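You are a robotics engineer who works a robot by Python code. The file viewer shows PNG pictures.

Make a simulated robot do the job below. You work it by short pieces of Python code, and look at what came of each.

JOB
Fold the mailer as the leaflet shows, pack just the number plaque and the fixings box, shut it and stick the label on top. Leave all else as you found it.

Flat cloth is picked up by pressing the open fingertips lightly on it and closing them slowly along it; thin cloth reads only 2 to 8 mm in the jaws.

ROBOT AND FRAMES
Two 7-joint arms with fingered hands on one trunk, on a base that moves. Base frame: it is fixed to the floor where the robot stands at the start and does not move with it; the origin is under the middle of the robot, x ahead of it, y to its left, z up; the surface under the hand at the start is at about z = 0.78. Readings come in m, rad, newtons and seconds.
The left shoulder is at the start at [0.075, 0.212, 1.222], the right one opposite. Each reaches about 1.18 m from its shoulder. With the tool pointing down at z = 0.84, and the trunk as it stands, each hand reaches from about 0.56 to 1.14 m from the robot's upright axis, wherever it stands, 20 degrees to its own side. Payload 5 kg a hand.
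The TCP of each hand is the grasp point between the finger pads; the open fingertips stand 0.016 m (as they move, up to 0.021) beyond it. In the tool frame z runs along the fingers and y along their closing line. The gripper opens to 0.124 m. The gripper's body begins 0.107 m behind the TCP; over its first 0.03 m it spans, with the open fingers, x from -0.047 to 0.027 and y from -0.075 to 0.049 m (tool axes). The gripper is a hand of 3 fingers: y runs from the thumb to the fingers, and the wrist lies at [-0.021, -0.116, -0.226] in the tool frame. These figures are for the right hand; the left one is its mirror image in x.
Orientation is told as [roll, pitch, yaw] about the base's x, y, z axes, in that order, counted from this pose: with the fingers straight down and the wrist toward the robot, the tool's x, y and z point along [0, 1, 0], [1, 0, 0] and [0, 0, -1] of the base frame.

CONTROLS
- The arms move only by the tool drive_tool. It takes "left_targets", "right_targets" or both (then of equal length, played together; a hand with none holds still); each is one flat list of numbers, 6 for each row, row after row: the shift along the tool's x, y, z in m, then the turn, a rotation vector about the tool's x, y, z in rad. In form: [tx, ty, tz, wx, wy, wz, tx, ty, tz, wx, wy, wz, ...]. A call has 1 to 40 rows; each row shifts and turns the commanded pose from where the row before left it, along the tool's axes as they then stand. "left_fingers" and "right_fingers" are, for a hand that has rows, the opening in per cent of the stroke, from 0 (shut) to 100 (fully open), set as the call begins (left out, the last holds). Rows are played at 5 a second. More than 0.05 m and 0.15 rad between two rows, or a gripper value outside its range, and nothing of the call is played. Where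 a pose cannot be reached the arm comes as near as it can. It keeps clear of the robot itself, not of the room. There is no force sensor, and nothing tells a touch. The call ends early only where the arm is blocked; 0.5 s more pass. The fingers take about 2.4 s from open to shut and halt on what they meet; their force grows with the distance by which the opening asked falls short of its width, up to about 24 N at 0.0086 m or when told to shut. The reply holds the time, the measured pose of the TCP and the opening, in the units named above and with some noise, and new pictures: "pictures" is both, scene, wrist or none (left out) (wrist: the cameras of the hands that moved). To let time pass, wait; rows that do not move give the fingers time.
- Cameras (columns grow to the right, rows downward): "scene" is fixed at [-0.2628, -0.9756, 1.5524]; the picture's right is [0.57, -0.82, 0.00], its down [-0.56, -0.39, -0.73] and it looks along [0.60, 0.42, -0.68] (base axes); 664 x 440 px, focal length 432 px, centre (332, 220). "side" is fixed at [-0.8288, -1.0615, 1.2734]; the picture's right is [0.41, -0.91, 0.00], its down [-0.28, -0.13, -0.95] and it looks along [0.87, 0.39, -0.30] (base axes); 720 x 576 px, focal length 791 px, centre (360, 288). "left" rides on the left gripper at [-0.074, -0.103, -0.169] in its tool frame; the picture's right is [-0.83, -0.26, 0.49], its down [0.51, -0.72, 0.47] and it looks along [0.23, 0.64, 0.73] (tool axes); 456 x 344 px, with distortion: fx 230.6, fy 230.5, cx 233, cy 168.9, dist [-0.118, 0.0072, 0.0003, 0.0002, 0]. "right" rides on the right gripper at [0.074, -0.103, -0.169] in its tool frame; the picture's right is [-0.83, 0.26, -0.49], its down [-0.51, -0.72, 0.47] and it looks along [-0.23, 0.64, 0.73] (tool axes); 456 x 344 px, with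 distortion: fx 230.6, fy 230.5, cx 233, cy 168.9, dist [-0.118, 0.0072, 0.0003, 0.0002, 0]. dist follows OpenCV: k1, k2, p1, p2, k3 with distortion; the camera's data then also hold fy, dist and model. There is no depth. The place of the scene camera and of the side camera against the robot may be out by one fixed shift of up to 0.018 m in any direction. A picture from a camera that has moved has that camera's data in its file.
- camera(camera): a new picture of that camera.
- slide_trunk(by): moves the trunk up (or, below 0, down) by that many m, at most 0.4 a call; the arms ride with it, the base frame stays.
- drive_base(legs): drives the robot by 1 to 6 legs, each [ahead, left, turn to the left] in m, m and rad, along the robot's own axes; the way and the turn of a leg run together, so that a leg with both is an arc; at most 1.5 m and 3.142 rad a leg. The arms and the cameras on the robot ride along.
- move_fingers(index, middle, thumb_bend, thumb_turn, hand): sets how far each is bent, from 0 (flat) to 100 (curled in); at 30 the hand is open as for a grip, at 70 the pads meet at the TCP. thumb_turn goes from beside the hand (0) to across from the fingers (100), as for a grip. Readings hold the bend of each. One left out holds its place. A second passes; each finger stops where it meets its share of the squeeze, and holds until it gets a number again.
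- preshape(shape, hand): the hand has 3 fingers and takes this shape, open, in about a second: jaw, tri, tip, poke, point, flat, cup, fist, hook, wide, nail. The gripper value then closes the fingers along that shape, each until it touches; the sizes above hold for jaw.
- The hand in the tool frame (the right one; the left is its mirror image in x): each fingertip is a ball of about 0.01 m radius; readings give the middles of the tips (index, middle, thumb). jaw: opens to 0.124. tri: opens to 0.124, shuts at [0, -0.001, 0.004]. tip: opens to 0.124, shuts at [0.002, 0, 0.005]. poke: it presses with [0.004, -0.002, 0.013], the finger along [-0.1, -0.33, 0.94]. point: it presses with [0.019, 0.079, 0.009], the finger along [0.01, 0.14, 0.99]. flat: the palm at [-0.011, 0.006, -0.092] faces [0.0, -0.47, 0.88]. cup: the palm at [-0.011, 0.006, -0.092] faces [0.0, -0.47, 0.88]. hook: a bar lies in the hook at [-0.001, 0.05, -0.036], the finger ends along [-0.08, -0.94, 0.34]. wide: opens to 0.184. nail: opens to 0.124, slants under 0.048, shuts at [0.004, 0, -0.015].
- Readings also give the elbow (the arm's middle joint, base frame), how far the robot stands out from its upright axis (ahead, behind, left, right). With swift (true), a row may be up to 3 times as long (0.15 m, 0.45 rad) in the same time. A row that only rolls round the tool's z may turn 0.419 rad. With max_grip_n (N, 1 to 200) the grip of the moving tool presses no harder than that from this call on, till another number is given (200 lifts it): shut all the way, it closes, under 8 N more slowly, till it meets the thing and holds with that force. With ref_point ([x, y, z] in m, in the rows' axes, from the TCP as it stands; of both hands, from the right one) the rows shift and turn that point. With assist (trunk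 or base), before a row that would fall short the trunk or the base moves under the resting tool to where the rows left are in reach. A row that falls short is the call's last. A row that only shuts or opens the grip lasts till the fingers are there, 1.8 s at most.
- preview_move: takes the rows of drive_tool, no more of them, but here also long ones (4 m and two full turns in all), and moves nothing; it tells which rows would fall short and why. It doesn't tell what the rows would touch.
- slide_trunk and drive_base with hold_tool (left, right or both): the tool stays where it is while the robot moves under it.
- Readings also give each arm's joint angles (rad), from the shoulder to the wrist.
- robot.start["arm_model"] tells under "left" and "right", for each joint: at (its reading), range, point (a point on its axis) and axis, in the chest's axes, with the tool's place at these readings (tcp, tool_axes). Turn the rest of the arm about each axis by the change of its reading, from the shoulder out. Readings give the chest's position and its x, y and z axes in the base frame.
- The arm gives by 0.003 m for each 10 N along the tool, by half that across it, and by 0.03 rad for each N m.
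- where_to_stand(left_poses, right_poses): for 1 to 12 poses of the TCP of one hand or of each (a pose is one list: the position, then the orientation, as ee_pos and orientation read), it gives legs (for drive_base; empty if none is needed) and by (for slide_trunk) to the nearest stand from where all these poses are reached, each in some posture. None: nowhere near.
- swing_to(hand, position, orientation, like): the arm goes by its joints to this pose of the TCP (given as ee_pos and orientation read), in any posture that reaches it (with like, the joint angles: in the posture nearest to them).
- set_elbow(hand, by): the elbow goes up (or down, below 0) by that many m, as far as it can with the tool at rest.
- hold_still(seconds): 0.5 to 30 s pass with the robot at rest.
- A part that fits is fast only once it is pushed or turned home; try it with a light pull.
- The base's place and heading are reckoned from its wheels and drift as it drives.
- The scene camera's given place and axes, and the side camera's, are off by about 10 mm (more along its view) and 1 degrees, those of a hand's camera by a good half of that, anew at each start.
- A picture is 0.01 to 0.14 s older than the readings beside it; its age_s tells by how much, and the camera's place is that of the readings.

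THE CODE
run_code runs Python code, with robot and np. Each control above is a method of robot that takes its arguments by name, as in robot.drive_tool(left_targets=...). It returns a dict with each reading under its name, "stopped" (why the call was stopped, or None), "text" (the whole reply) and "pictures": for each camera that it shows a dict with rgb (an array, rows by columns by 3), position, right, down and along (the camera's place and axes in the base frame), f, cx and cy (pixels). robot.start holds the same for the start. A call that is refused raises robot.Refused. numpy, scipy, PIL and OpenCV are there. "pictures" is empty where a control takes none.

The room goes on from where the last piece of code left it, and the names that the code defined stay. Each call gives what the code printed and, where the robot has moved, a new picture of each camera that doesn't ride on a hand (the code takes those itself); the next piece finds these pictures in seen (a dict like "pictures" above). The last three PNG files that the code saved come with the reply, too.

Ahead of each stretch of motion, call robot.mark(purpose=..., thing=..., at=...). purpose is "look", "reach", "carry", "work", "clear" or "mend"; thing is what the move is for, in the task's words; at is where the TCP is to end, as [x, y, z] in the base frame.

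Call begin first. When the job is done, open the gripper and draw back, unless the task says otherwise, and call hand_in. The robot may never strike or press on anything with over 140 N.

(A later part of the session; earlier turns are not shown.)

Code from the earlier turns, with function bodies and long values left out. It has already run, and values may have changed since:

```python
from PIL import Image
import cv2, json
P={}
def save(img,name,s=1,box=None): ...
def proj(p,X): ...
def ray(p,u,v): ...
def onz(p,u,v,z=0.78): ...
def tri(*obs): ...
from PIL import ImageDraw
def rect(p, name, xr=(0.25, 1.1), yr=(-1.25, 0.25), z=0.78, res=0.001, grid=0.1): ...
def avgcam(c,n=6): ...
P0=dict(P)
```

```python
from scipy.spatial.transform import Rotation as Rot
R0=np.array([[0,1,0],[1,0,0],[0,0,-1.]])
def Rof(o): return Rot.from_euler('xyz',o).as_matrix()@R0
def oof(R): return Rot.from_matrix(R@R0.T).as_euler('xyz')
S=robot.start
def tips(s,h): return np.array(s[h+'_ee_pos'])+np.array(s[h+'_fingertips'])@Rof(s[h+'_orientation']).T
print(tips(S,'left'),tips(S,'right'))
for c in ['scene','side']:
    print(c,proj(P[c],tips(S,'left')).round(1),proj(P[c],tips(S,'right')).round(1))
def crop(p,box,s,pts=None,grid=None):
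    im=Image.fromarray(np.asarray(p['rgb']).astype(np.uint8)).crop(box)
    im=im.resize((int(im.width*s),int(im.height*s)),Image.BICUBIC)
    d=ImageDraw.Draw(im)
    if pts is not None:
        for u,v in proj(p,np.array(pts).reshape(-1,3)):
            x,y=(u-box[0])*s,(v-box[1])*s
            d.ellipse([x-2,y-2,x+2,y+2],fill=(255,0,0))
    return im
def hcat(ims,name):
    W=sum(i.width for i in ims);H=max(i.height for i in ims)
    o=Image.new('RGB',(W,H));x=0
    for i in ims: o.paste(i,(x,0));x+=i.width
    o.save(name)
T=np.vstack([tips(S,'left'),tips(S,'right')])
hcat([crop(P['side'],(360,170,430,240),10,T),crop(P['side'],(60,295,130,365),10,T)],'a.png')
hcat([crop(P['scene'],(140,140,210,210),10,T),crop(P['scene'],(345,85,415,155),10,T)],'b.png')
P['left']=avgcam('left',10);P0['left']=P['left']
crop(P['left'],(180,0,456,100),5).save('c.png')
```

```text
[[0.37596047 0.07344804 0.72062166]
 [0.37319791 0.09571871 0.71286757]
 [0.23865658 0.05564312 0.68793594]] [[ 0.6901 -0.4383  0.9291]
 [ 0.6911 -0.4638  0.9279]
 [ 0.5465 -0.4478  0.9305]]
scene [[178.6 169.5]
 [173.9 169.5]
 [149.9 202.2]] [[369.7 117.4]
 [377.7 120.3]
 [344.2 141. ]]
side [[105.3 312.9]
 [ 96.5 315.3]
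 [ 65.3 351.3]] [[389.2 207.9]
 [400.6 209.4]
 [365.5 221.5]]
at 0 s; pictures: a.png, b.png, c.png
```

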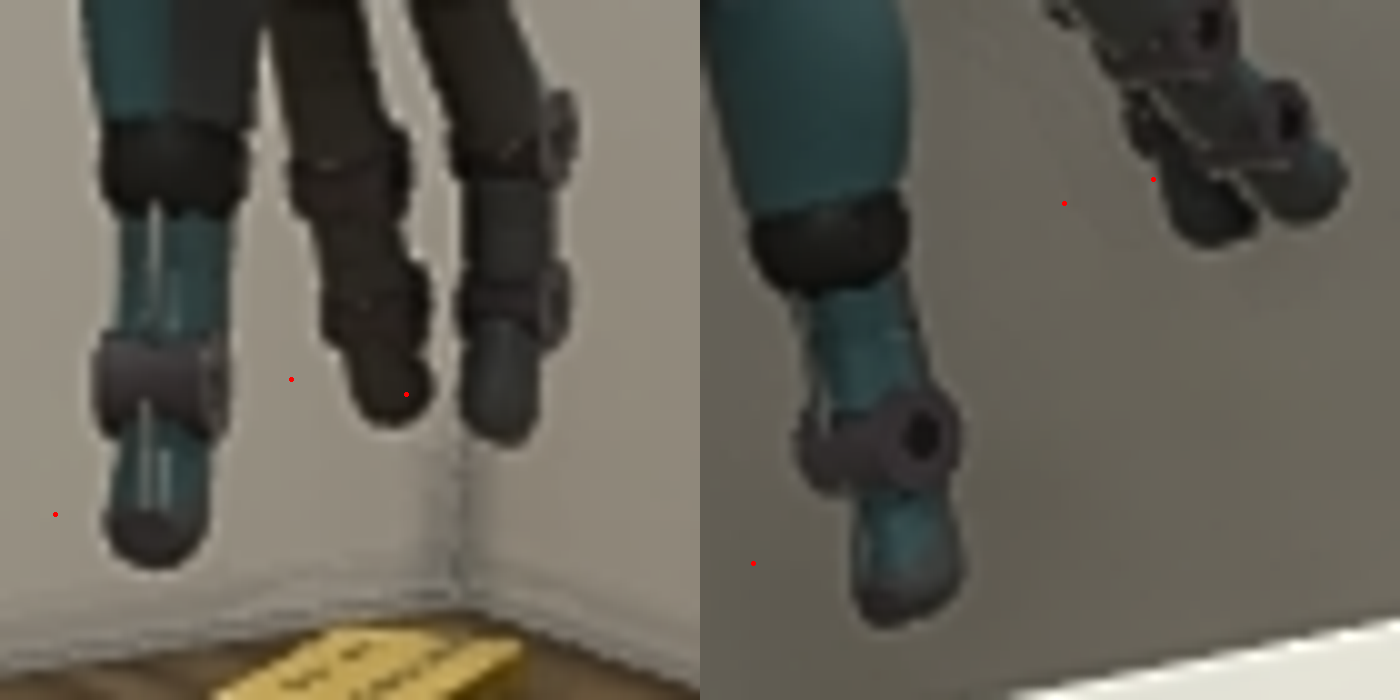

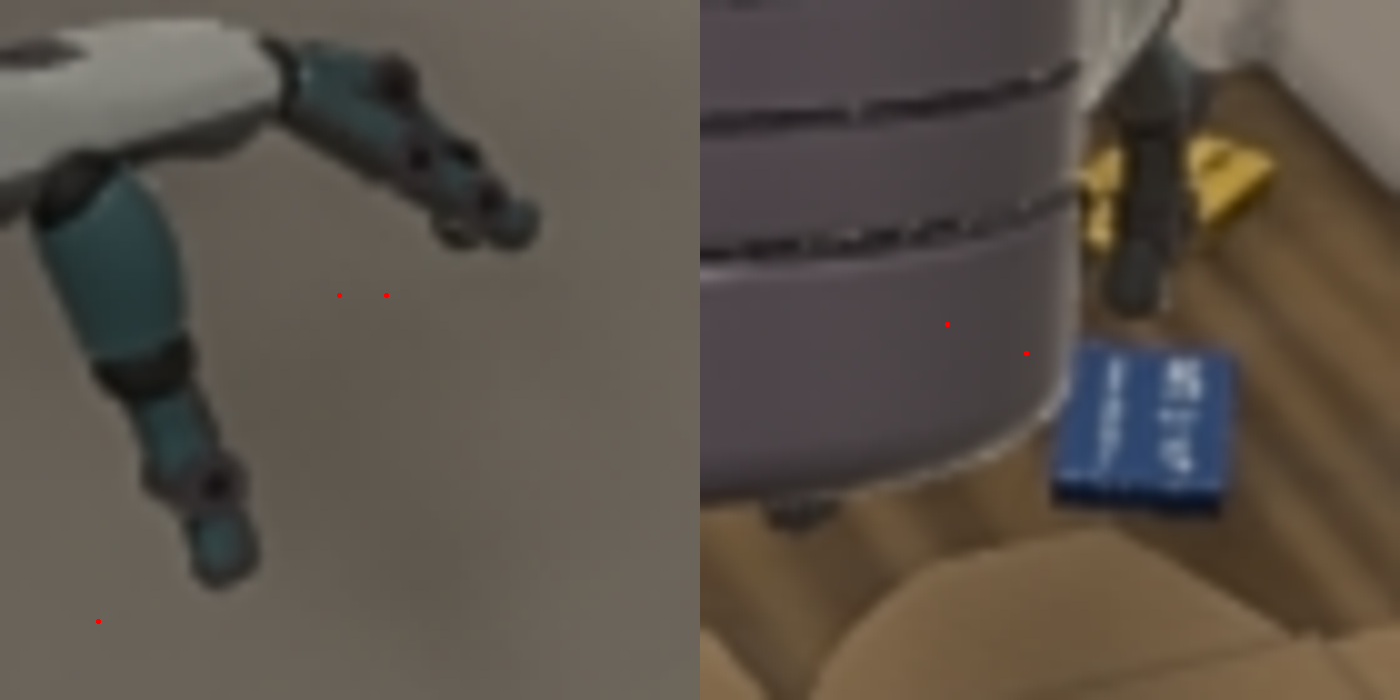

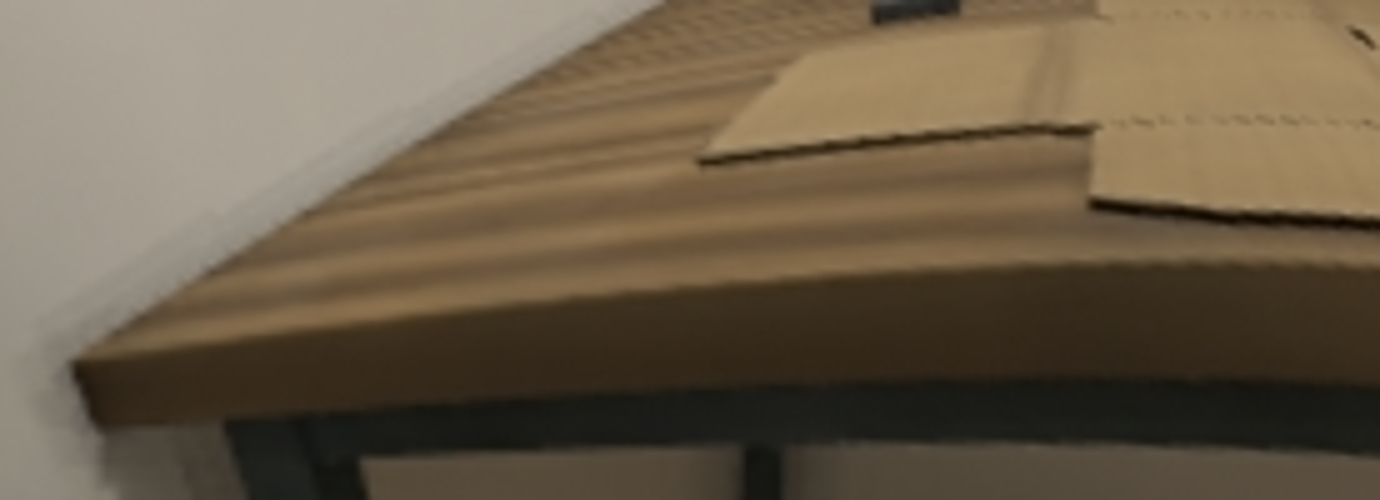

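```python
from scipy.optimize import least_squares
def z_(o,s,d): return {k:(o[0]+v[0]/s,o[1]+v[1]/s) for k,v in d.items()}
ob={}
ob['scene']=z_((225,115),5.5,dict(FL=(253,341),BL=(567,266),FR=(397,681),BR=(757,584),TL=(722,240),TR=(920,530),LL=(1003,187),ILf=(187,157),ILb=(455,102),IRf=(550,986),IRb=(912,875),WL=(92,378),WR=(213,725),EFR1=(298,852),EFR2=(441,808),EBR1=(838,699),EBR2=(968,663),s1=(300,333),s2=(363,322),s3=(466,298),s4=(527,285),s5=(446,657),s6=(521,639),s7=(633,608),s8=(705,591),EFL2=(212,258),leaf=(934,797)))
ob['side']=z_((190,215),4.5,dict(FL=(303,380),BL=(648,315),FR=(584,564),BR=(968,479),TL=(815,288),TR=(1133,437),LL=(1114,240),ILf=(162,278),ILb=(462,229),IRf=(860,722),WL=(120,410),WR=(380,606),EFR1=(522,670),EFR2=(681,632),EBR1=(1095,537),EBR2=(1223,505),s1=(357,371),s2=(428,360),s3=(540,339),s4=(608,326),s5=(632,547),s6=(712,530),s7=(835,501),s8=(910,487),EFL2=(222,326),leaf=(1231,577)))
ob['right']=z_((0,0),3,dict(BL=(262,779),TL=(465,692),LL=(713,562),ILb=(85,415),s3=(110,868),s4=(203,822)))
ob['left']=z_((180,0),5,dict(ILf=(698,157),EFL2=(1095,124),tabFL=(73,362)))
ob['scene']['tabFL']=(217.5,125.5); ob['side']['tabFL']=(155.5,268.5)
ob['scene']['leafTL']=(385+356/4,140+55/4); ob['side']['leafTL']=(455+334/4,170+44/4)
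ob['scene']['leafBR']=(385+495/4,140+1183/4); ob['side']['leafBR']=(455+889/4,170+1113/4)
ob['scene']['cab']=(170.5,350); ob['side']['cab']=(226.5,337.5)
known={}
tl,tr=tips(S,'left'),tips(S,'right')
for i in range(3): known['l%d'%i]=tl[i];known['r%d'%i]=tr[i]
ob['side'].update(z_((360,170),10,dict(r2=(156,517),r0=(390,383),r1=(500,402))))
ob['side'].update(z_((60,295),10,dict(l2=(207,570),l0=(598,178),l1=(510,203))))
ob['scene'].update(z_((140,140),10,dict(l2=(224,552),l0=(510,222),l1=(460,222))))
ob['scene'].update(z_((345,85),10,dict(r1=(432,290))))
ob['right'].update(z_((0,0),3,dict(r2=(624,917),r0=(734,472),r1=(787,507))))
ob['left'].update(z_((0,0),2,dict(l2=(487,594),l0=(420,308),l1=(386,331))))
def corr(p,d):
    q=dict(p); M=np.array([p['right'],p['down'],p['along']]).T
    U,_,Vt=np.linalg.svd(M);M=U@Vt
    q['position']=np.array(p['position'])+M@d[:3]
    M2=M@Rot.from_rotvec(d[3:6]).as_matrix()
    q['right'],q['down'],q['along']=M2.T
    return q
cams=['scene','side','right','left']
names=sorted({k for c in cams for k in ob[c] if k not in known})
free3=['leaf','leafTL','leafBR','cab','tabFL']
X0=np.array([onz(P0['scene'],*ob['scene'][k]) if k not in('leafTL','cab') else tri((P0['scene'],*ob['scene'][k]),(P0['side'],*ob['side'][k]))[0] for k in names])
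def res(x,pr=False):
    D=x[:24].reshape(4,6); X=x[25:].reshape(-1,3); zb=x[24]
    r=[]
    for i,c in enumerate(cams):
        q=corr(P0[c],D[i])
        for k,uv in ob[c].items():
            e=proj(q,known[k] if k in known else X[names.index(k)])-uv
            if pr and np.abs(e).max()>0.7: print(c,k,e.round(1))
            r+=list(e/0.5)
        r+=list(D[i,:3]/(0.015 if i<2 else 0.004))+list(D[i,3:]/(0.017 if i<2 else 0.01))
    for j,k in enumerate(names):
        if k in ('FL','BL','FR','BR') or k[0]=='s': r.append((X[j,2]-zb)/0.0003)
        elif k not in free3: r.append((X[j,2]-zb)/0.002)
    r.append((zb-0.783)/0.005)
    return np.array(r)
sol=least_squares(res,np.r_[np.zeros(24),0.783,X0.ravel()],loss='soft_l1')
res(sol.x,True)
D=sol.x[:24].reshape(4,6);print(D.round(4),sol.x[24])
W={k:v for k,v in zip(names,sol.x[25:].reshape(-1,3))}
CAL={c:D[i] for i,c in enumerate(cams)}
eu=(W['FR']+W['BR']+W['TR']-W['FL']-W['BL']-W['TL']);eu[2]=0;eu/=np.linalg.norm(eu);ev=np.cross([0,0,1],eu)
C=(W['FR']+W['BR']+W['FL']+W['BL'])/4
print(C,eu,ev,np.degrees(np.arctan2(ev[1],ev[0])))
for k in names: print(k,W[k].round(4),np.round([(W[k]-C)@eu,(W[k]-C)@ev],4))
```

```text
scene BL [0.2 0.8]
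scene EFL2 [-0.3 -0.7]
scene tabFL [-0.1  1.4]
side LL [-0.8  0.2]
side EFL2 [0.2 1.3]
side tabFL [0.5 1.5]
side l2 [ 0.  -1.2]
right LL [ 1. -0.]
right r0 [-0.9  0. ]
left l1 [0.3 0.9]
[[-0.0022 -0.0034 -0.0076 -0.0183 -0.0219 -0.0055]
 [-0.0005 -0.0036 -0.019  -0.0028 -0.0126  0.0033]
 [ 0.0032 -0.0002  0.0051 -0.0014  0.0006  0.0026]
 [ 0.0015  0.0081  0.0069  0.0182  0.0377 -0.0097]] 0.7832974438416141
[ 0.41514083 -0.40723125  0.78330365] [-0.55343346 -0.83289339  0.        ] [ 0.83289339 -0.55343346  0.        ] -33.60288306635335
BL [ 0.5599 -0.3478  0.7833] [-0.1296  0.0877]
BR [ 0.416  -0.5647  0.7833] [0.1307 0.0878]
EBR1 [ 0.3756 -0.634   0.7833] [0.2108 0.0925]
EBR2 [ 0.4282 -0.669   0.7836] [0.2108 0.1558]
EFL2 [ 0.459 -0.179  0.783] [-0.2143 -0.0898]
EFR1 [ 0.1693 -0.4951  0.7837] [ 0.2092 -0.1561]
EFR2 [ 0.2233 -0.5304  0.7839] [ 0.2088 -0.0917]
FL [ 0.4149 -0.2499  0.7833] [-0.1309 -0.0873]
FR [ 0.2698 -0.4665  0.7833] [ 0.1298 -0.0882]
ILb [ 0.6546 -0.1936  0.7822] [-0.3105  0.0812]
ILf [ 0.5238 -0.101   0.7813] [-0.3152 -0.0789]
IRb [ 0.3087 -0.7108  0.7833] [0.3118 0.0794]
IRf [ 0.1759 -0.6225  0.7843] [ 0.3117 -0.0802]
LL [ 0.7658 -0.5001  0.7819] [-0.1167  0.3434]
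TL [ 0.6277 -0.4027  0.7846] [-0.1214  0.1745]
TR [ 0.4921 -0.6081  0.7831] [0.1247 0.1753]
WL [ 0.3442 -0.2024  0.7842] [-0.1313 -0.1724]
WR [ 0.2021 -0.417   0.783 ] [ 0.1261 -0.172 ]
cab [-0.1438 -0.5684  0.9525] [ 0.4436 -0.3763]
leaf [ 0.3475 -0.6982  0.7873] [0.2798 0.1047]
leafBR [ 0.1226 -1.0508  0.7855] [0.6979 0.1125]
leafTL [ 0.4783 -0.7785  1.0455] [0.2743 0.258 ]
s1 [ 0.4346 -0.2655  0.7833] [-0.1288 -0.0622]
s2 [ 0.4609 -0.2865  0.7833] [-0.1258 -0.0287]
s3 [ 0.5082 -0.3177  0.7833] [-0.126  0.028]
s4 [ 0.5368 -0.3377  0.7833] [-0.1252  0.0629]
s5 [ 0.294  -0.4749  0.7833] [ 0.1234 -0.0635]
s6 [ 0.3228 -0.4954  0.7833] [ 0.1245 -0.0282]
s7 [ 0.3698 -0.5263  0.7833] [0.1243 0.0282]
s8 [ 0.3979 -0.547   0.7833] [0.126 0.063]
tabFL [0.5196 0.0864 0.7754] [-0.4689 -0.1862]
at 0 s; pictures: none, as the robot has not moved
```

```python
ez=np.array([0,0,1.])
class Fr:
    def __init__(s,o,yaw):
        s.o=np.array([o[0],o[1],0.78]); s.yaw=yaw
        s.v=np.array([np.cos(yaw),np.sin(yaw),0]); s.u=np.cross(s.v,ez); s.M=np.array([s.u,s.v,ez]).T
    def w(s,p): return s.o+np.asarray(p,float)@s.M.T
    def l(s,X): return (np.asarray(X,float)-s.o)@s.M
    def d(s,v): return np.asarray(v,float)@s.M.T
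B0=Fr(C,np.arctan2(ev[1],ev[0]))
def rectb(p,name=None,F=None,ur=(-0.5,0.8),vr=(-0.3,0.55),z=0.003,res=0.001,grid=0.05):
    F=F or B0
    us=np.arange(ur[0],ur[1],res)+res/2; vs=np.arange(vr[1],vr[0],-res)-res/2
    U,V=np.meshgrid(us,vs)
    uv=(proj(p,F.w(np.stack([U,V,np.full_like(U,z)],-1)))-0.5).astype(np.float32)
    im=Image.fromarray(cv2.remap(np.asarray(p['rgb']),uv[...,0],uv[...,1],cv2.INTER_CUBIC));d=ImageDraw.Draw(im)
    if grid:
      for v in np.arange(np.ceil(vr[0]/grid)*grid,vr[1],grid):
        r=(vr[1]-v)/res; d.text((2,r-10),'%.2f'%v,fill=(255,255,0))
        for u in np.arange(np.ceil(ur[0]/grid)*grid,ur[1],grid):
            c=(u-ur[0])/res; d.line([c-3,r,c+3,r],fill=(0,255,255)); d.line([c,r-3,c,r+3],fill=(0,255,255))
      for u in np.arange(np.ceil(ur[0]/grid)*grid,ur[1],grid):
        d.text(((u-ur[0])/res+2,2),'%.2f'%u,fill=(255,255,0))
    if name: im.save(name)
    return im
Q0={c:corr(P0[c],CAL[c]) for c in cams}
rectb(Q0['scene'],'a.png');rectb(Q0['side'],'b.png');rectb(Q0['right'],'c.png',ur=(-0.5,0.4),vr=(-0.1,0.55),res=0.0007)
print(B0.l([0,0,0.78]),B0.l(S['left_elbow']),B0.l(S['left_ee_pos']),B0.l(S['right_ee_pos']))
print(B0.l(tri((Q0['scene'],*ob['scene']['cab']),(Q0['side'],*ob['side']['cab']))[0]))
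for uv in [(361,451),(0,385),(0,553)]: print(B0.l(onz(Q0['side'],*uv,0.9525)))
```

```text
[-0.10942739 -0.57114345  0.        ] [-0.01608978 -0.87495645  0.1762    ] [-0.33691399 -0.35490773 -0.0745    ] [-0.07917223  0.19191245  0.1529    ]
[ 0.44352752 -0.37634163  0.17254618]
[ 0.74684245 -0.38057789  0.1725    ]
[ 0.4444524  -0.61710649  0.1725    ]
[ 0.73484923 -0.65725276  0.1725    ]
at 0 s; pictures: a.png, b.png, c.png
```

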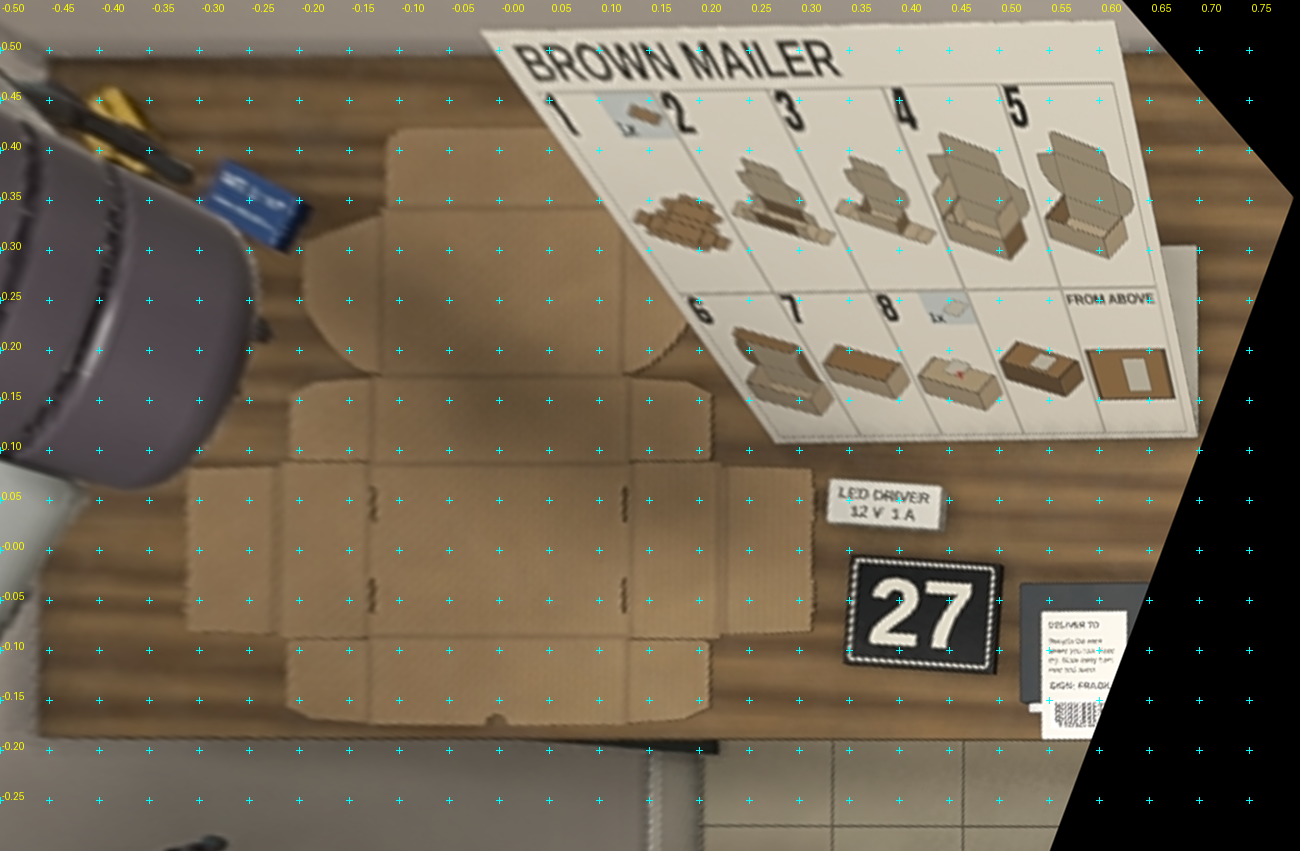

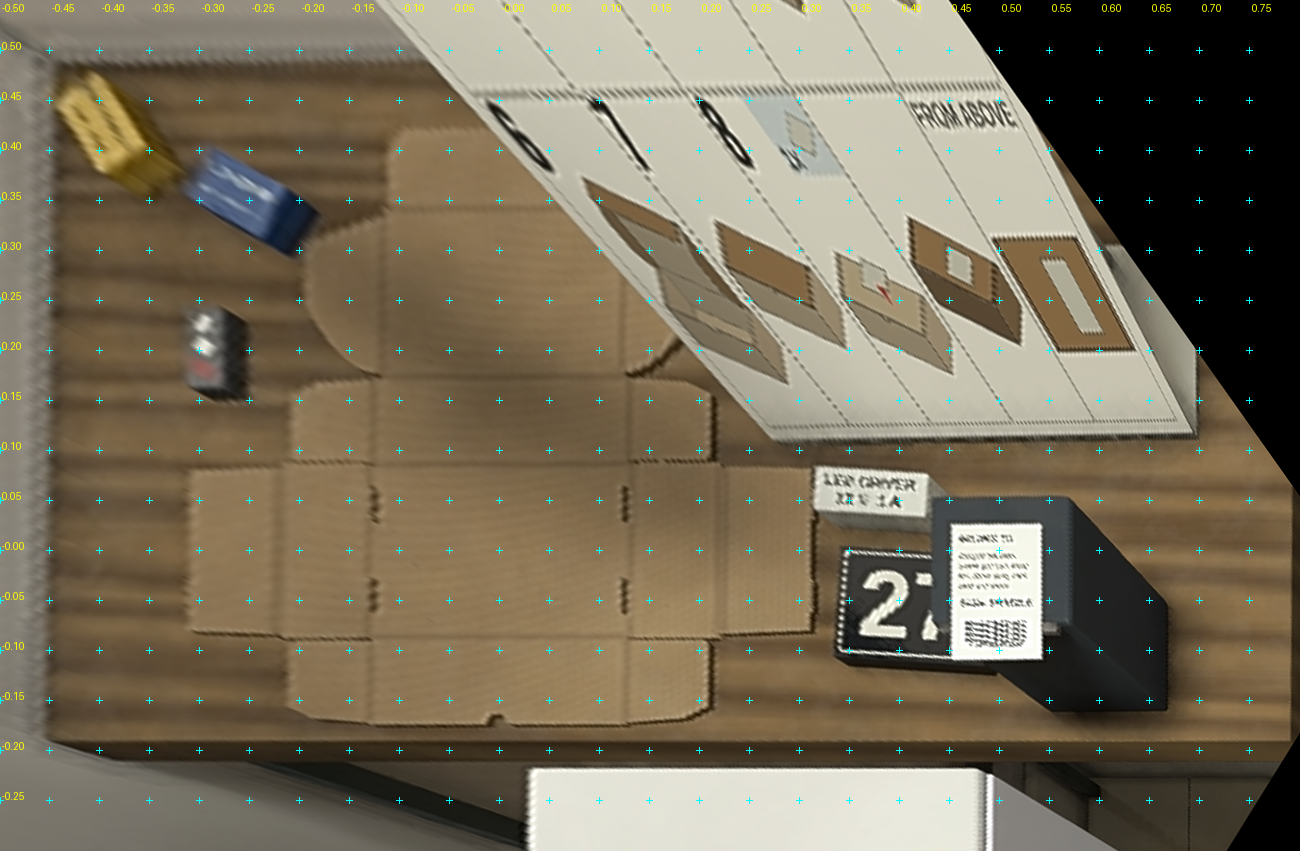

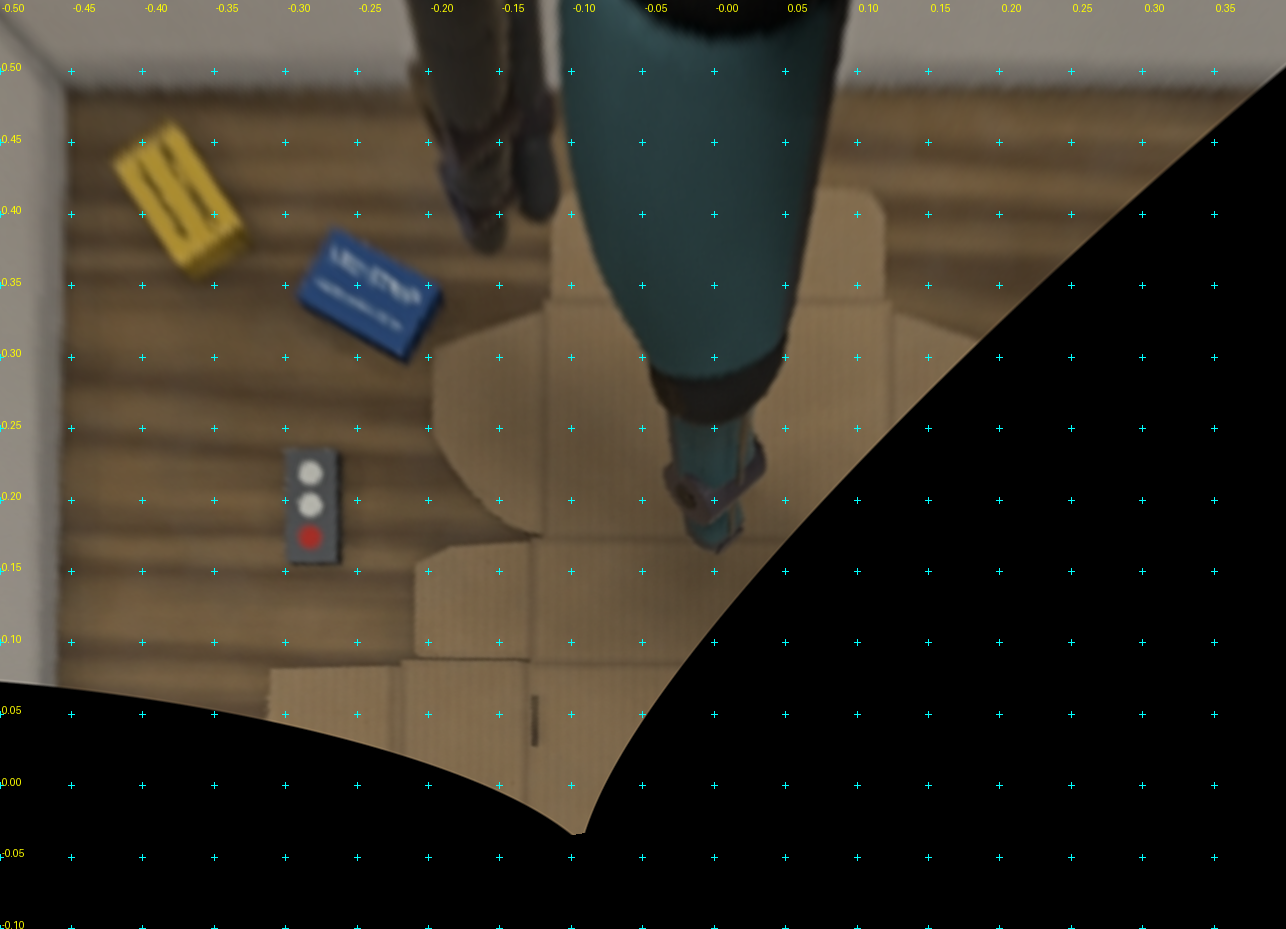

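```python
hcat([crop(Q0['side'],(310,0,470,240),4.5),crop(Q0['scene'],(60,120,210,215),5)],'a.png')
# leaflet rectified
def warp(p,quad,size):
    H=cv2.getPerspectiveTransform(np.float32(quad)-0.5,np.float32([[0,0],[size[0],0],size,[0,size[1]]]))
    return Image.fromarray(cv2.warpPerspective(np.asarray(p['rgb']),H,size,flags=cv2.INTER_CUBIC))
TRw=W['leafTL']+W['leafBR']-W['leaf']
q=np.array([W['leafTL'],TRw,W['leafBR'],W['leaf']])
warp(Q0['side'],proj(Q0['side'],q),(1400,1000)).save('b.png')
warp(Q0['scene'],proj(Q0['scene'],q),(1400,1000)).save('c.png')
```

```text
at 0 s; pictures: a.png, b.png, c.png
```

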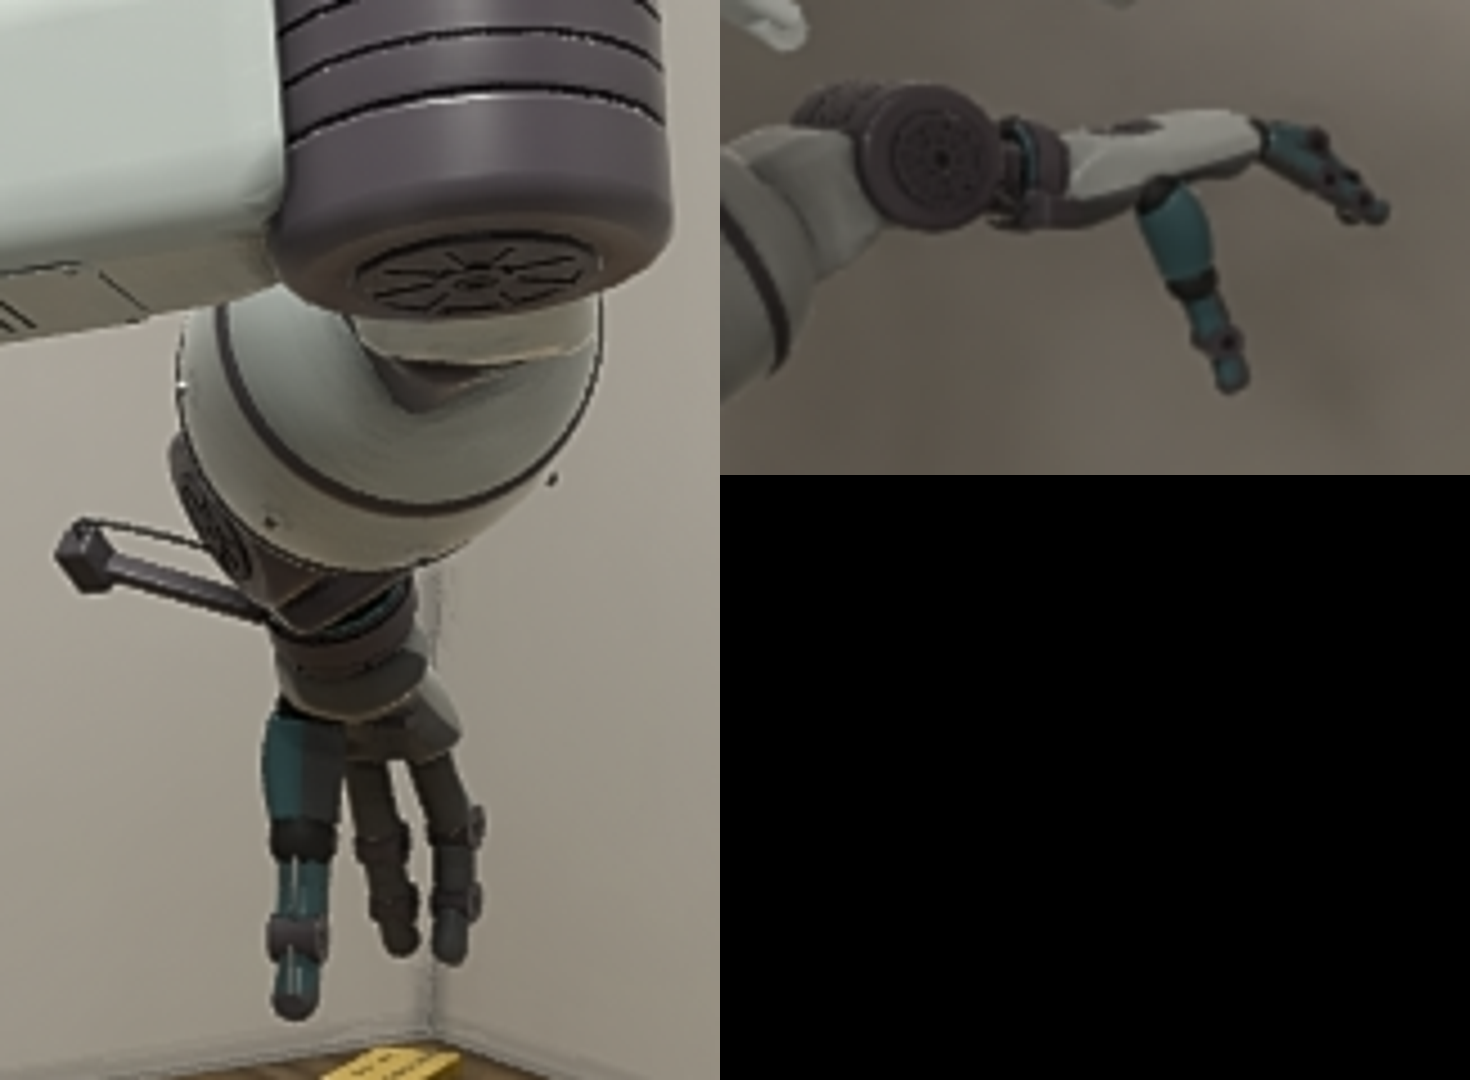

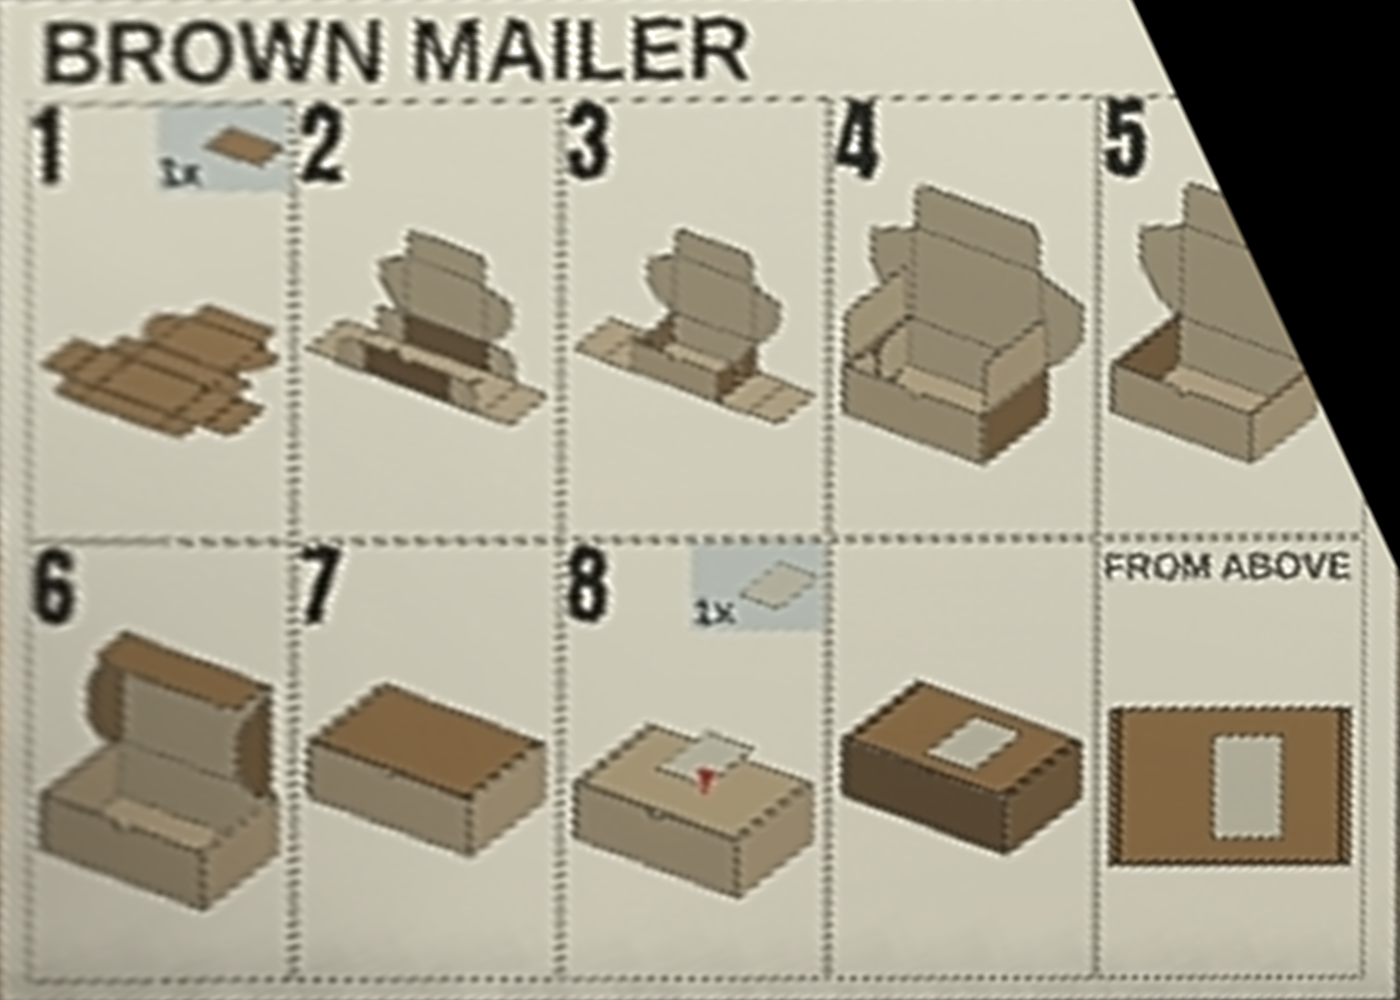

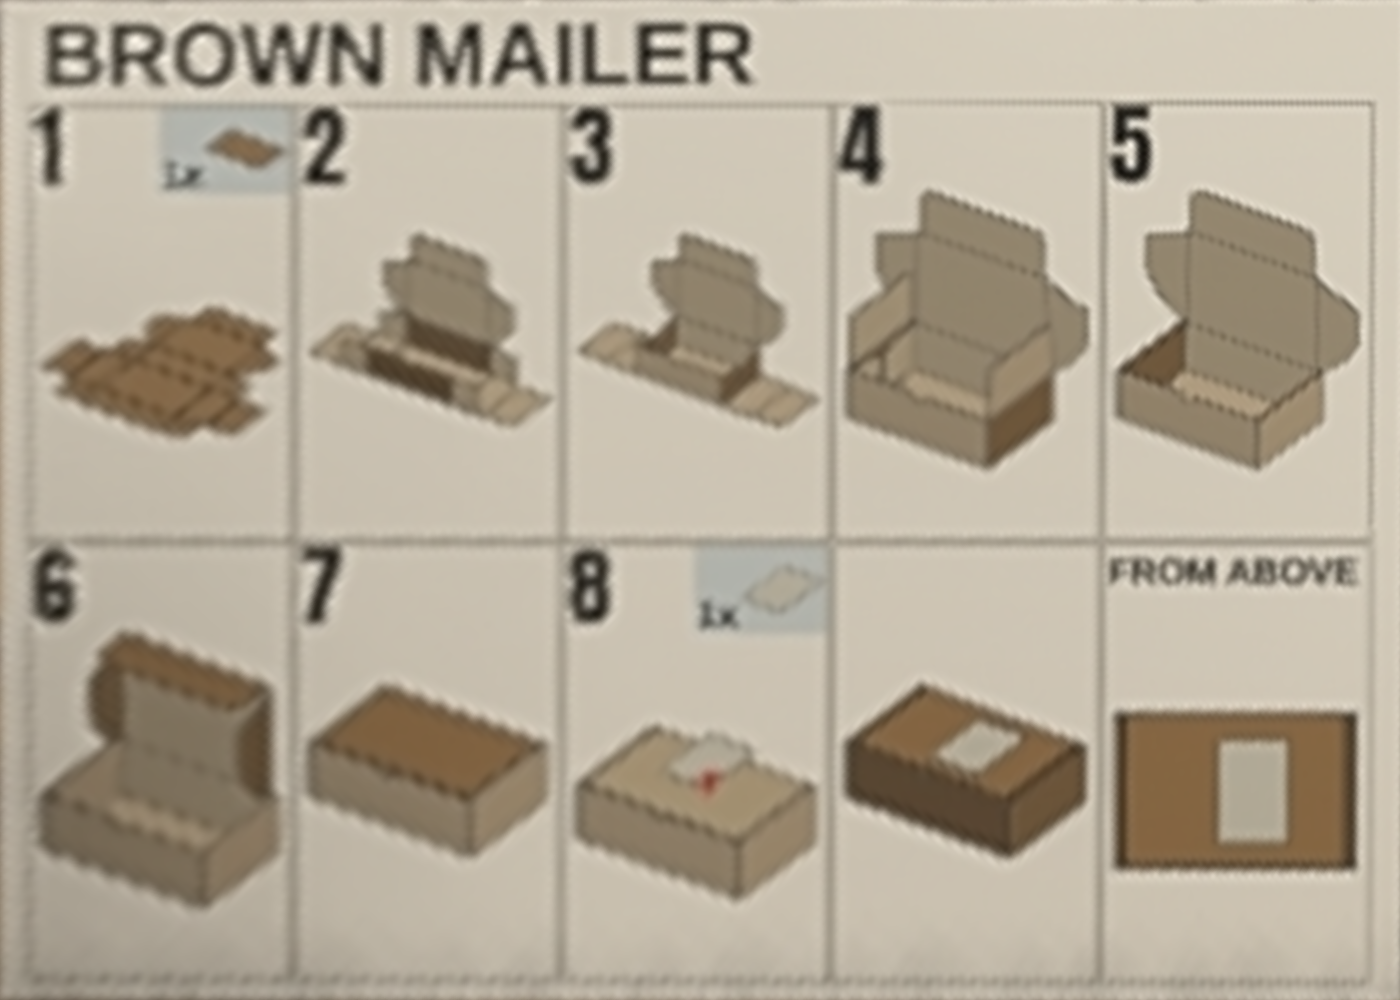

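```python
AM=S['arm_model']
def rv(a,t): 
    a=np.asarray(a,float);a=a/np.linalg.norm(a);K=np.array([[0,-a[2],a[1]],[a[2],0,-a[0]],[-a[1],a[0],0]])
    return np.eye(3)+np.sin(t)*K+(1-np.cos(t))*K@K
def orth(M): U,_,Vt=np.linalg.svd(M);return U@Vt
for h in AM: AM[h]['TA']=orth(np.array(AM[h]['tool_axes']).T)
def chest(s): return np.array(s['chest position']),orth(np.array(s['chest axes']).T)
def fk(h,q,ch):
    m=AM[h];R=ch[1].copy();t=ch[0].copy();pts=[];ax=[]
    for i in range(7):
        p=np.array(m['point'][i]);a=np.array(m['axis'][i])
        pts.append(R@p+t);ax.append(R@a)
        Ri=rv(a,q[i]-m['at'][i]); t=t+R@(p-Ri@p);R=R@Ri
    return R@np.array(m['tcp'])+t,R@m['TA'],np.array(pts),np.array(ax)
def ik(h,p,R,q0,ch,it=60):
    q=np.array(q0,float);rg=np.array(AM[h]['range'])
    for k in range(it):
        P_,R_,pts,ax=fk(h,q,ch)
        e=np.r_[p-P_,0.3*Rot.from_matrix(R@R_.T).as_rotvec()]
        if np.linalg.norm(e)<2e-4: break
        J=np.vstack([np.cross(ax,P_-pts).T,0.3*ax.T])
        dq=J.T@np.linalg.solve(J@J.T+1e-4*np.eye(6),e)
        lim=((q+dq<rg[:,0])|(q+dq>rg[:,1]))&((q<=rg[:,0]+1e-6)|(q>=rg[:,1]-1e-6))
        if lim.any():
            J[:,lim]=0;dq=J.T@np.linalg.solve(J@J.T+1e-4*np.eye(6),e)
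        dq*=min(1,0.3/np.abs(dq).max())
        q=np.clip(q+dq,rg[:,0],rg[:,1])
    return q,np.linalg.norm(e)
for h in AM:
    p,R,pts,ax=fk(h,S[h+'_joint angles'],chest(S));print(p,S[h+'_ee_pos'],oof(R),pts.round(3),(pts[5]-p)@R,(pts[6]-p)@R,ax[6]@R)
r=robot.preview_move(left_targets=[0,0,-0.1,0,0,0]);print(r)
yw=B0.yaw
print(robot.where_to_stand(left_poses=[list(B0.w([-0.05,-0.05,0.02]))+[0,0,yw]],right_poses=[list(B0.w([0.1,-0.25,0.02]))+[0,-0.5,yw],list(B0.w([0.15,0.1,0.02]))+[0,0,yw]]))
```

```text
[0.30646473 0.06871237 0.70451891] [0.306, 0.0698, 0.7055] [-0.27967674 -0.2309537   0.19200729] [[ 0.075  0.128  1.222]
 [ 0.075  0.212  1.222]
 [-0.044  0.177  1.151]
 [-0.304  0.089  0.955]
 [-0.165  0.091  0.909]
 [ 0.133  0.119  0.883]
 [ 0.176  0.115  0.85 ]] [ 0.02134308 -0.11584889 -0.22555659] [ 0.02142851 -0.08272105 -0.18160139] [-4.41211236e-05 -6.01839735e-01 -7.98644803e-01]
[ 0.61908774 -0.44779498  0.93204573] [0.6188, -0.4475, 0.9329] [0.00036092 0.00222365 0.0007076 ] [[ 0.075 -0.128  1.222]
 [ 0.075 -0.212  1.222]
 [ 0.085 -0.353  1.248]
 [ 0.141 -0.681  1.299]
 [ 0.271 -0.633  1.254]
 [ 0.504 -0.469  1.158]
 [ 0.537 -0.469  1.114]] [-0.02132154 -0.11587998 -0.22545659] [-0.02133952 -0.08278492 -0.18158682] [-2.73672001e-05  6.01856672e-01  7.98673829e-01]
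{'stopped': None, 'text': 'left hand would fall short: row 1 (row 1: joint 4 at its end (1 is at the shoulder); short by 0.101 m and 0.0 rad; the last pose is in reach with the trunk moved by 0.1 m; with assist the robot looks for a place from which the rows are in reach)\nleft fingertips at the last pose, as now bent (base frame): [[0.35, 0.096, 0.813], [0.347, 0.118, 0.806], [0.211, 0.078, 0.78]]', 'left hand would fall short': 'row 1 (row 1: joint 4 at its end (1 is at the shoulder); short by 0.101 m and 0.0 rad; the last pose is in reach with the trunk moved by 0.1 m; with assist the robot looks for a place from which the rows are in reach)', 'left fingertips at the last pose, as now bent (base frame)': [[0.35, 0.096, 0.813], [0.347, 0.118, 0.806], [0.211, 0.078, 0.78]], 'pictures': {}}
{'stopped': None, 'text': 'legs: []\nby: 0.1', 'legs': [], 'by': 0.1, 'pictures': {}}
at 0 s; pictures: scene, side
```

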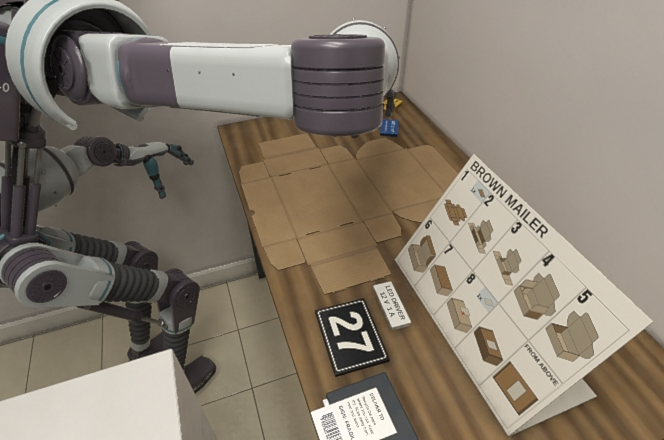

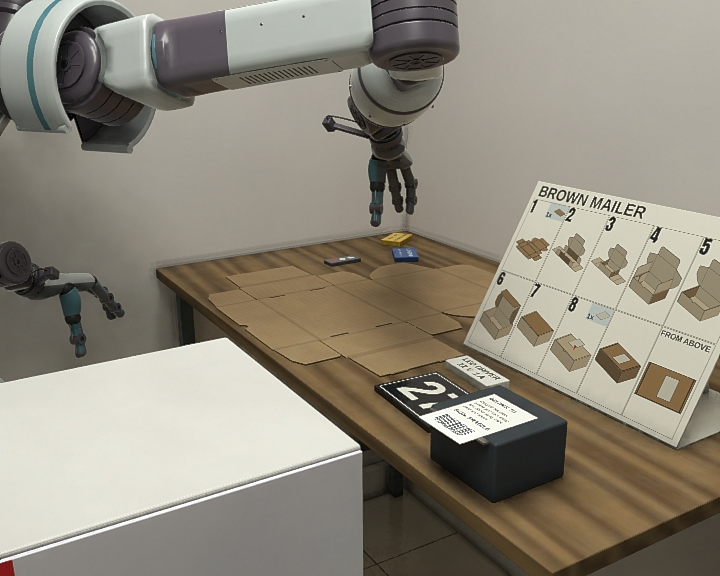

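```python
def leg_to(s,F,u,v,dyaw):
    x,y,th=s['robot x, y, heading']; T=F.w([u,v,0])[:2]; t=F.yaw+dyaw-th
    d=rv(ez,-th)[:2,:2]@(T-[x,y])
    V=np.array([[np.sin(t),-(1-np.cos(t))],[1-np.cos(t),np.sin(t)]])/t if abs(t)>1e-6 else np.eye(2)
    a=np.linalg.solve(V,d); return [float(a[0]),float(a[1]),float(t)]
leg=leg_to(S,B0,0.05,-0.84,np.radians(7));print(leg)
for f in np.linspace(0.001,1,7):
    t=leg[2]*f;V=np.array([[np.sin(t),-(1-np.cos(t))],[1-np.cos(t),np.sin(t)]])/t
    d=V@np.array(leg[:2])*f
    g=lambda p:B0.l(rv(ez,t)@np.array(p)+[d[0],d[1],0.12]).round(2)
    print(g([0,0,0.66]),'Rtip',g(tips(S,'right')[1]),'Rel',g(S['right_elbow']),'Ltip',g(tips(S,'left')[1]),'Lel',g(S['left_elbow']),'Lsh',g([0.075,0.29,1.22]))
```

```text
[-0.30705951792642067, -0.05888800386610932, -0.4663079000309111]
[-0.11 -0.57  0.  ] Rtip [-0.11  0.26  0.27] Rel [ 0.38 -0.08  0.64] Ltip [-0.4  -0.31  0.05] Lel [-0.02 -0.88  0.3 ] Lsh [-0.39 -0.67  0.56]
[-0.07 -0.61  0.  ] Rtip [-0.01  0.22  0.27] Rel [ 0.45 -0.16  0.64] Ltip [-0.34 -0.33  0.05] Lel [-0.   -0.92  0.3 ] Lsh [-0.36 -0.69  0.56]
[-0.04 -0.65  0.  ] Rtip [0.09 0.17 0.27] Rel [ 0.52 -0.24  0.64] Ltip [-0.29 -0.35  0.05] Lel [ 0.   -0.97  0.3 ] Lsh [-0.34 -0.7   0.56]
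[-0.01 -0.69  0.  ] Rtip [0.18 0.11 0.27] Rel [ 0.58 -0.33  0.64] Ltip [-0.23 -0.38  0.05] Lel [ 0.01 -1.01  0.3 ] Lsh [-0.31 -0.72  0.56]
[ 0.01 -0.74  0.  ] Rtip [0.27 0.05 0.27] Rel [ 0.63 -0.42  0.64] Ltip [-0.18 -0.41  0.05] Lel [ 0.01 -1.06  0.3 ] Lsh [-0.29 -0.75  0.56]
[ 0.03 -0.79  0.  ] Rtip [ 0.35 -0.02  0.27] Rel [ 0.67 -0.52  0.64] Ltip [-0.13 -0.44  0.05] Lel [ 0.  -1.1  0.3] Lsh [-0.27 -0.77  0.56]
[ 0.05 -0.84  0.  ] Rtip [ 0.43 -0.09  0.27] Rel [ 0.71 -0.62  0.64] Ltip [-0.09 -0.48  0.05] Lel [-0.   -1.15  0.3 ] Lsh [-0.25 -0.8   0.56]
at 0 s; pictures: none, as the robot has not moved
```

```python
robot.mark(purpose='reach',thing='mailer',at=[float(x) for x in B0.w([-0.04,-0.03,0.015])])
r=robot.slide_trunk(by=0.11);print(r['text'])
r=robot.drive_base(legs=[leg_to(r,B0,0.05,-0.84,np.radians(7))]);print(r['text']);s=r
print(B0.l(list(s['robot x, y, heading'][:2])+[0.78]))
```

```text
clock: 1.9
left_ee_pos: [0.3069, 0.0699, 0.8131]
left_orientation: [-0.28, -0.231, 0.195]
left_gripper_width: 0.1236
left_shape: jaw
left_bend: [30.0, 30.0, 30.0, 97.0]
left_fingertips: [[-0.009, 0.071, 0.0038], [0.0139, 0.0719, 0.0052], [-0.0007, -0.071, 0.0016]]
left_joint angles: [-0.639, -0.202, -0.183, 2.459, -0.101, -0.668, 0.134]
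left_elbow: [-0.3122, 0.1104, 1.0233]
right_ee_pos: [0.6203, -0.4482, 1.0405]
right_orientation: [0.001, 0.003, 0.001]
right_gripper_width: 0.1236
right_shape: jaw
right_bend: [30.0, 30.0, 30.0, 97.0]
right_fingertips: [[0.0092, 0.0713, 0.0038], [-0.0163, 0.0723, 0.005], [-0.0003, -0.0723, 0.0024]]
right_joint angles: [-0.332, 1.916, 0.225, 2.042, 1.063, -0.628, 0.997]
right_elbow: [0.155, -0.6588, 1.4644]
trunk travel left (down, up): [-0.527, 0.036]
robot x, y, heading: [-0.0025, 0.0032, 0.002]
stands out: [0.716, 0.388, 0.289, 0.752]
chest position: [0.0151, -0.0014, 1.3494]
chest axes: [[0.9665, 0.0001, -0.2567], [-0.0001, 1.0, 0.0001], [0.2567, -0.0001, 0.9665]]
clock: 4.6
left_ee_pos: [-0.0106, -0.0618, 0.8146]
left_orientation: [-0.279, -0.231, -0.273]
left_gripper_width: 0.1236
left_shape: jaw
left_bend: [30.0, 30.0, 30.0, 97.0]
left_fingertips: [[-0.009, 0.071, 0.0038], [0.0139, 0.0719, 0.0052], [-0.0007, -0.071, 0.0016]]
left_joint angles: [-0.637, -0.204, -0.183, 2.463, -0.103, -0.675, 0.133]
left_elbow: [-0.5426, 0.2496, 1.0232]
right_ee_pos: [0.0348, -0.6651, 1.0427]
right_orientation: [-0.001, 0.003, -0.468]
right_gripper_width: 0.1237
right_shape: jaw
right_bend: [30.0, 30.0, 30.0, 97.0]
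right_fingertips: [[0.0092, 0.0713, 0.0038], [-0.0163, 0.0723, 0.005], [-0.0003, -0.0723, 0.0024]]
right_joint angles: [-0.326, 1.913, 0.223, 2.044, 1.063, -0.632, 0.995]
right_elbow: [-0.4725, -0.6461, 1.465]
trunk travel left (down, up): [-0.527, 0.036]
robot x, y, heading: [-0.3202, 0.0153, -0.463]
stands out: [0.716, 0.387, 0.29, 0.752]
chest position: [-0.3032, 0.0086, 1.3493]
chest axes: [[0.8629, -0.4357, -0.2562], [0.4507, 0.8927, 0.0], [0.2287, -0.1154, 0.9666]]
[ 0.05503873 -0.84630345  0.        ]
at 5 s; pictures: scene, side
```

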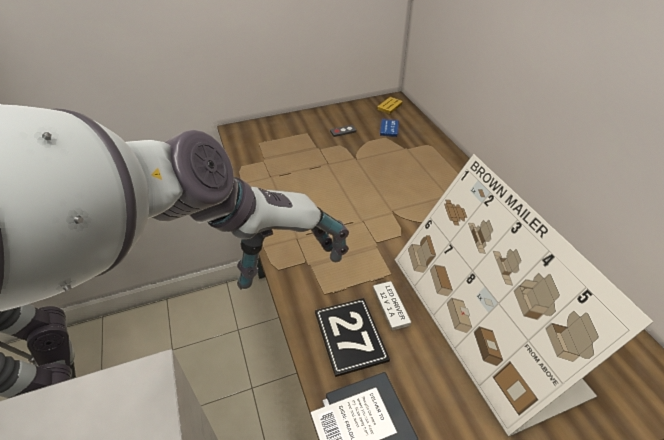

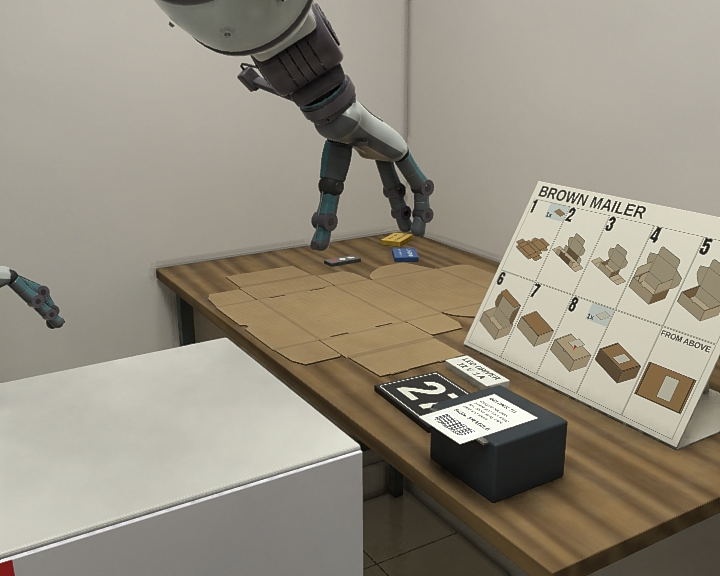

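```python
S1=s
P1={c:avgcam(c,10) for c in cams}
Q1={c:corr(P1[c],CAL[c]) for c in cams}
T=np.vstack([tips(s,'left'),tips(s,'right')])
hcat([crop(Q1['side'],(300,130,445,260),7,T),crop(Q1['side'],(10,270,80,340),7,T)],'a.png')
crop(Q1['scene'],(215,175,365,300),9,T).save('b.png')
hcat([crop(Q1['left'],(0,0,456,344),2,T),crop(Q1['right'],(0,0,456,344),2,T)],'c.png')
```

```text
at 5 s; pictures: a.png, b.png, c.png
```

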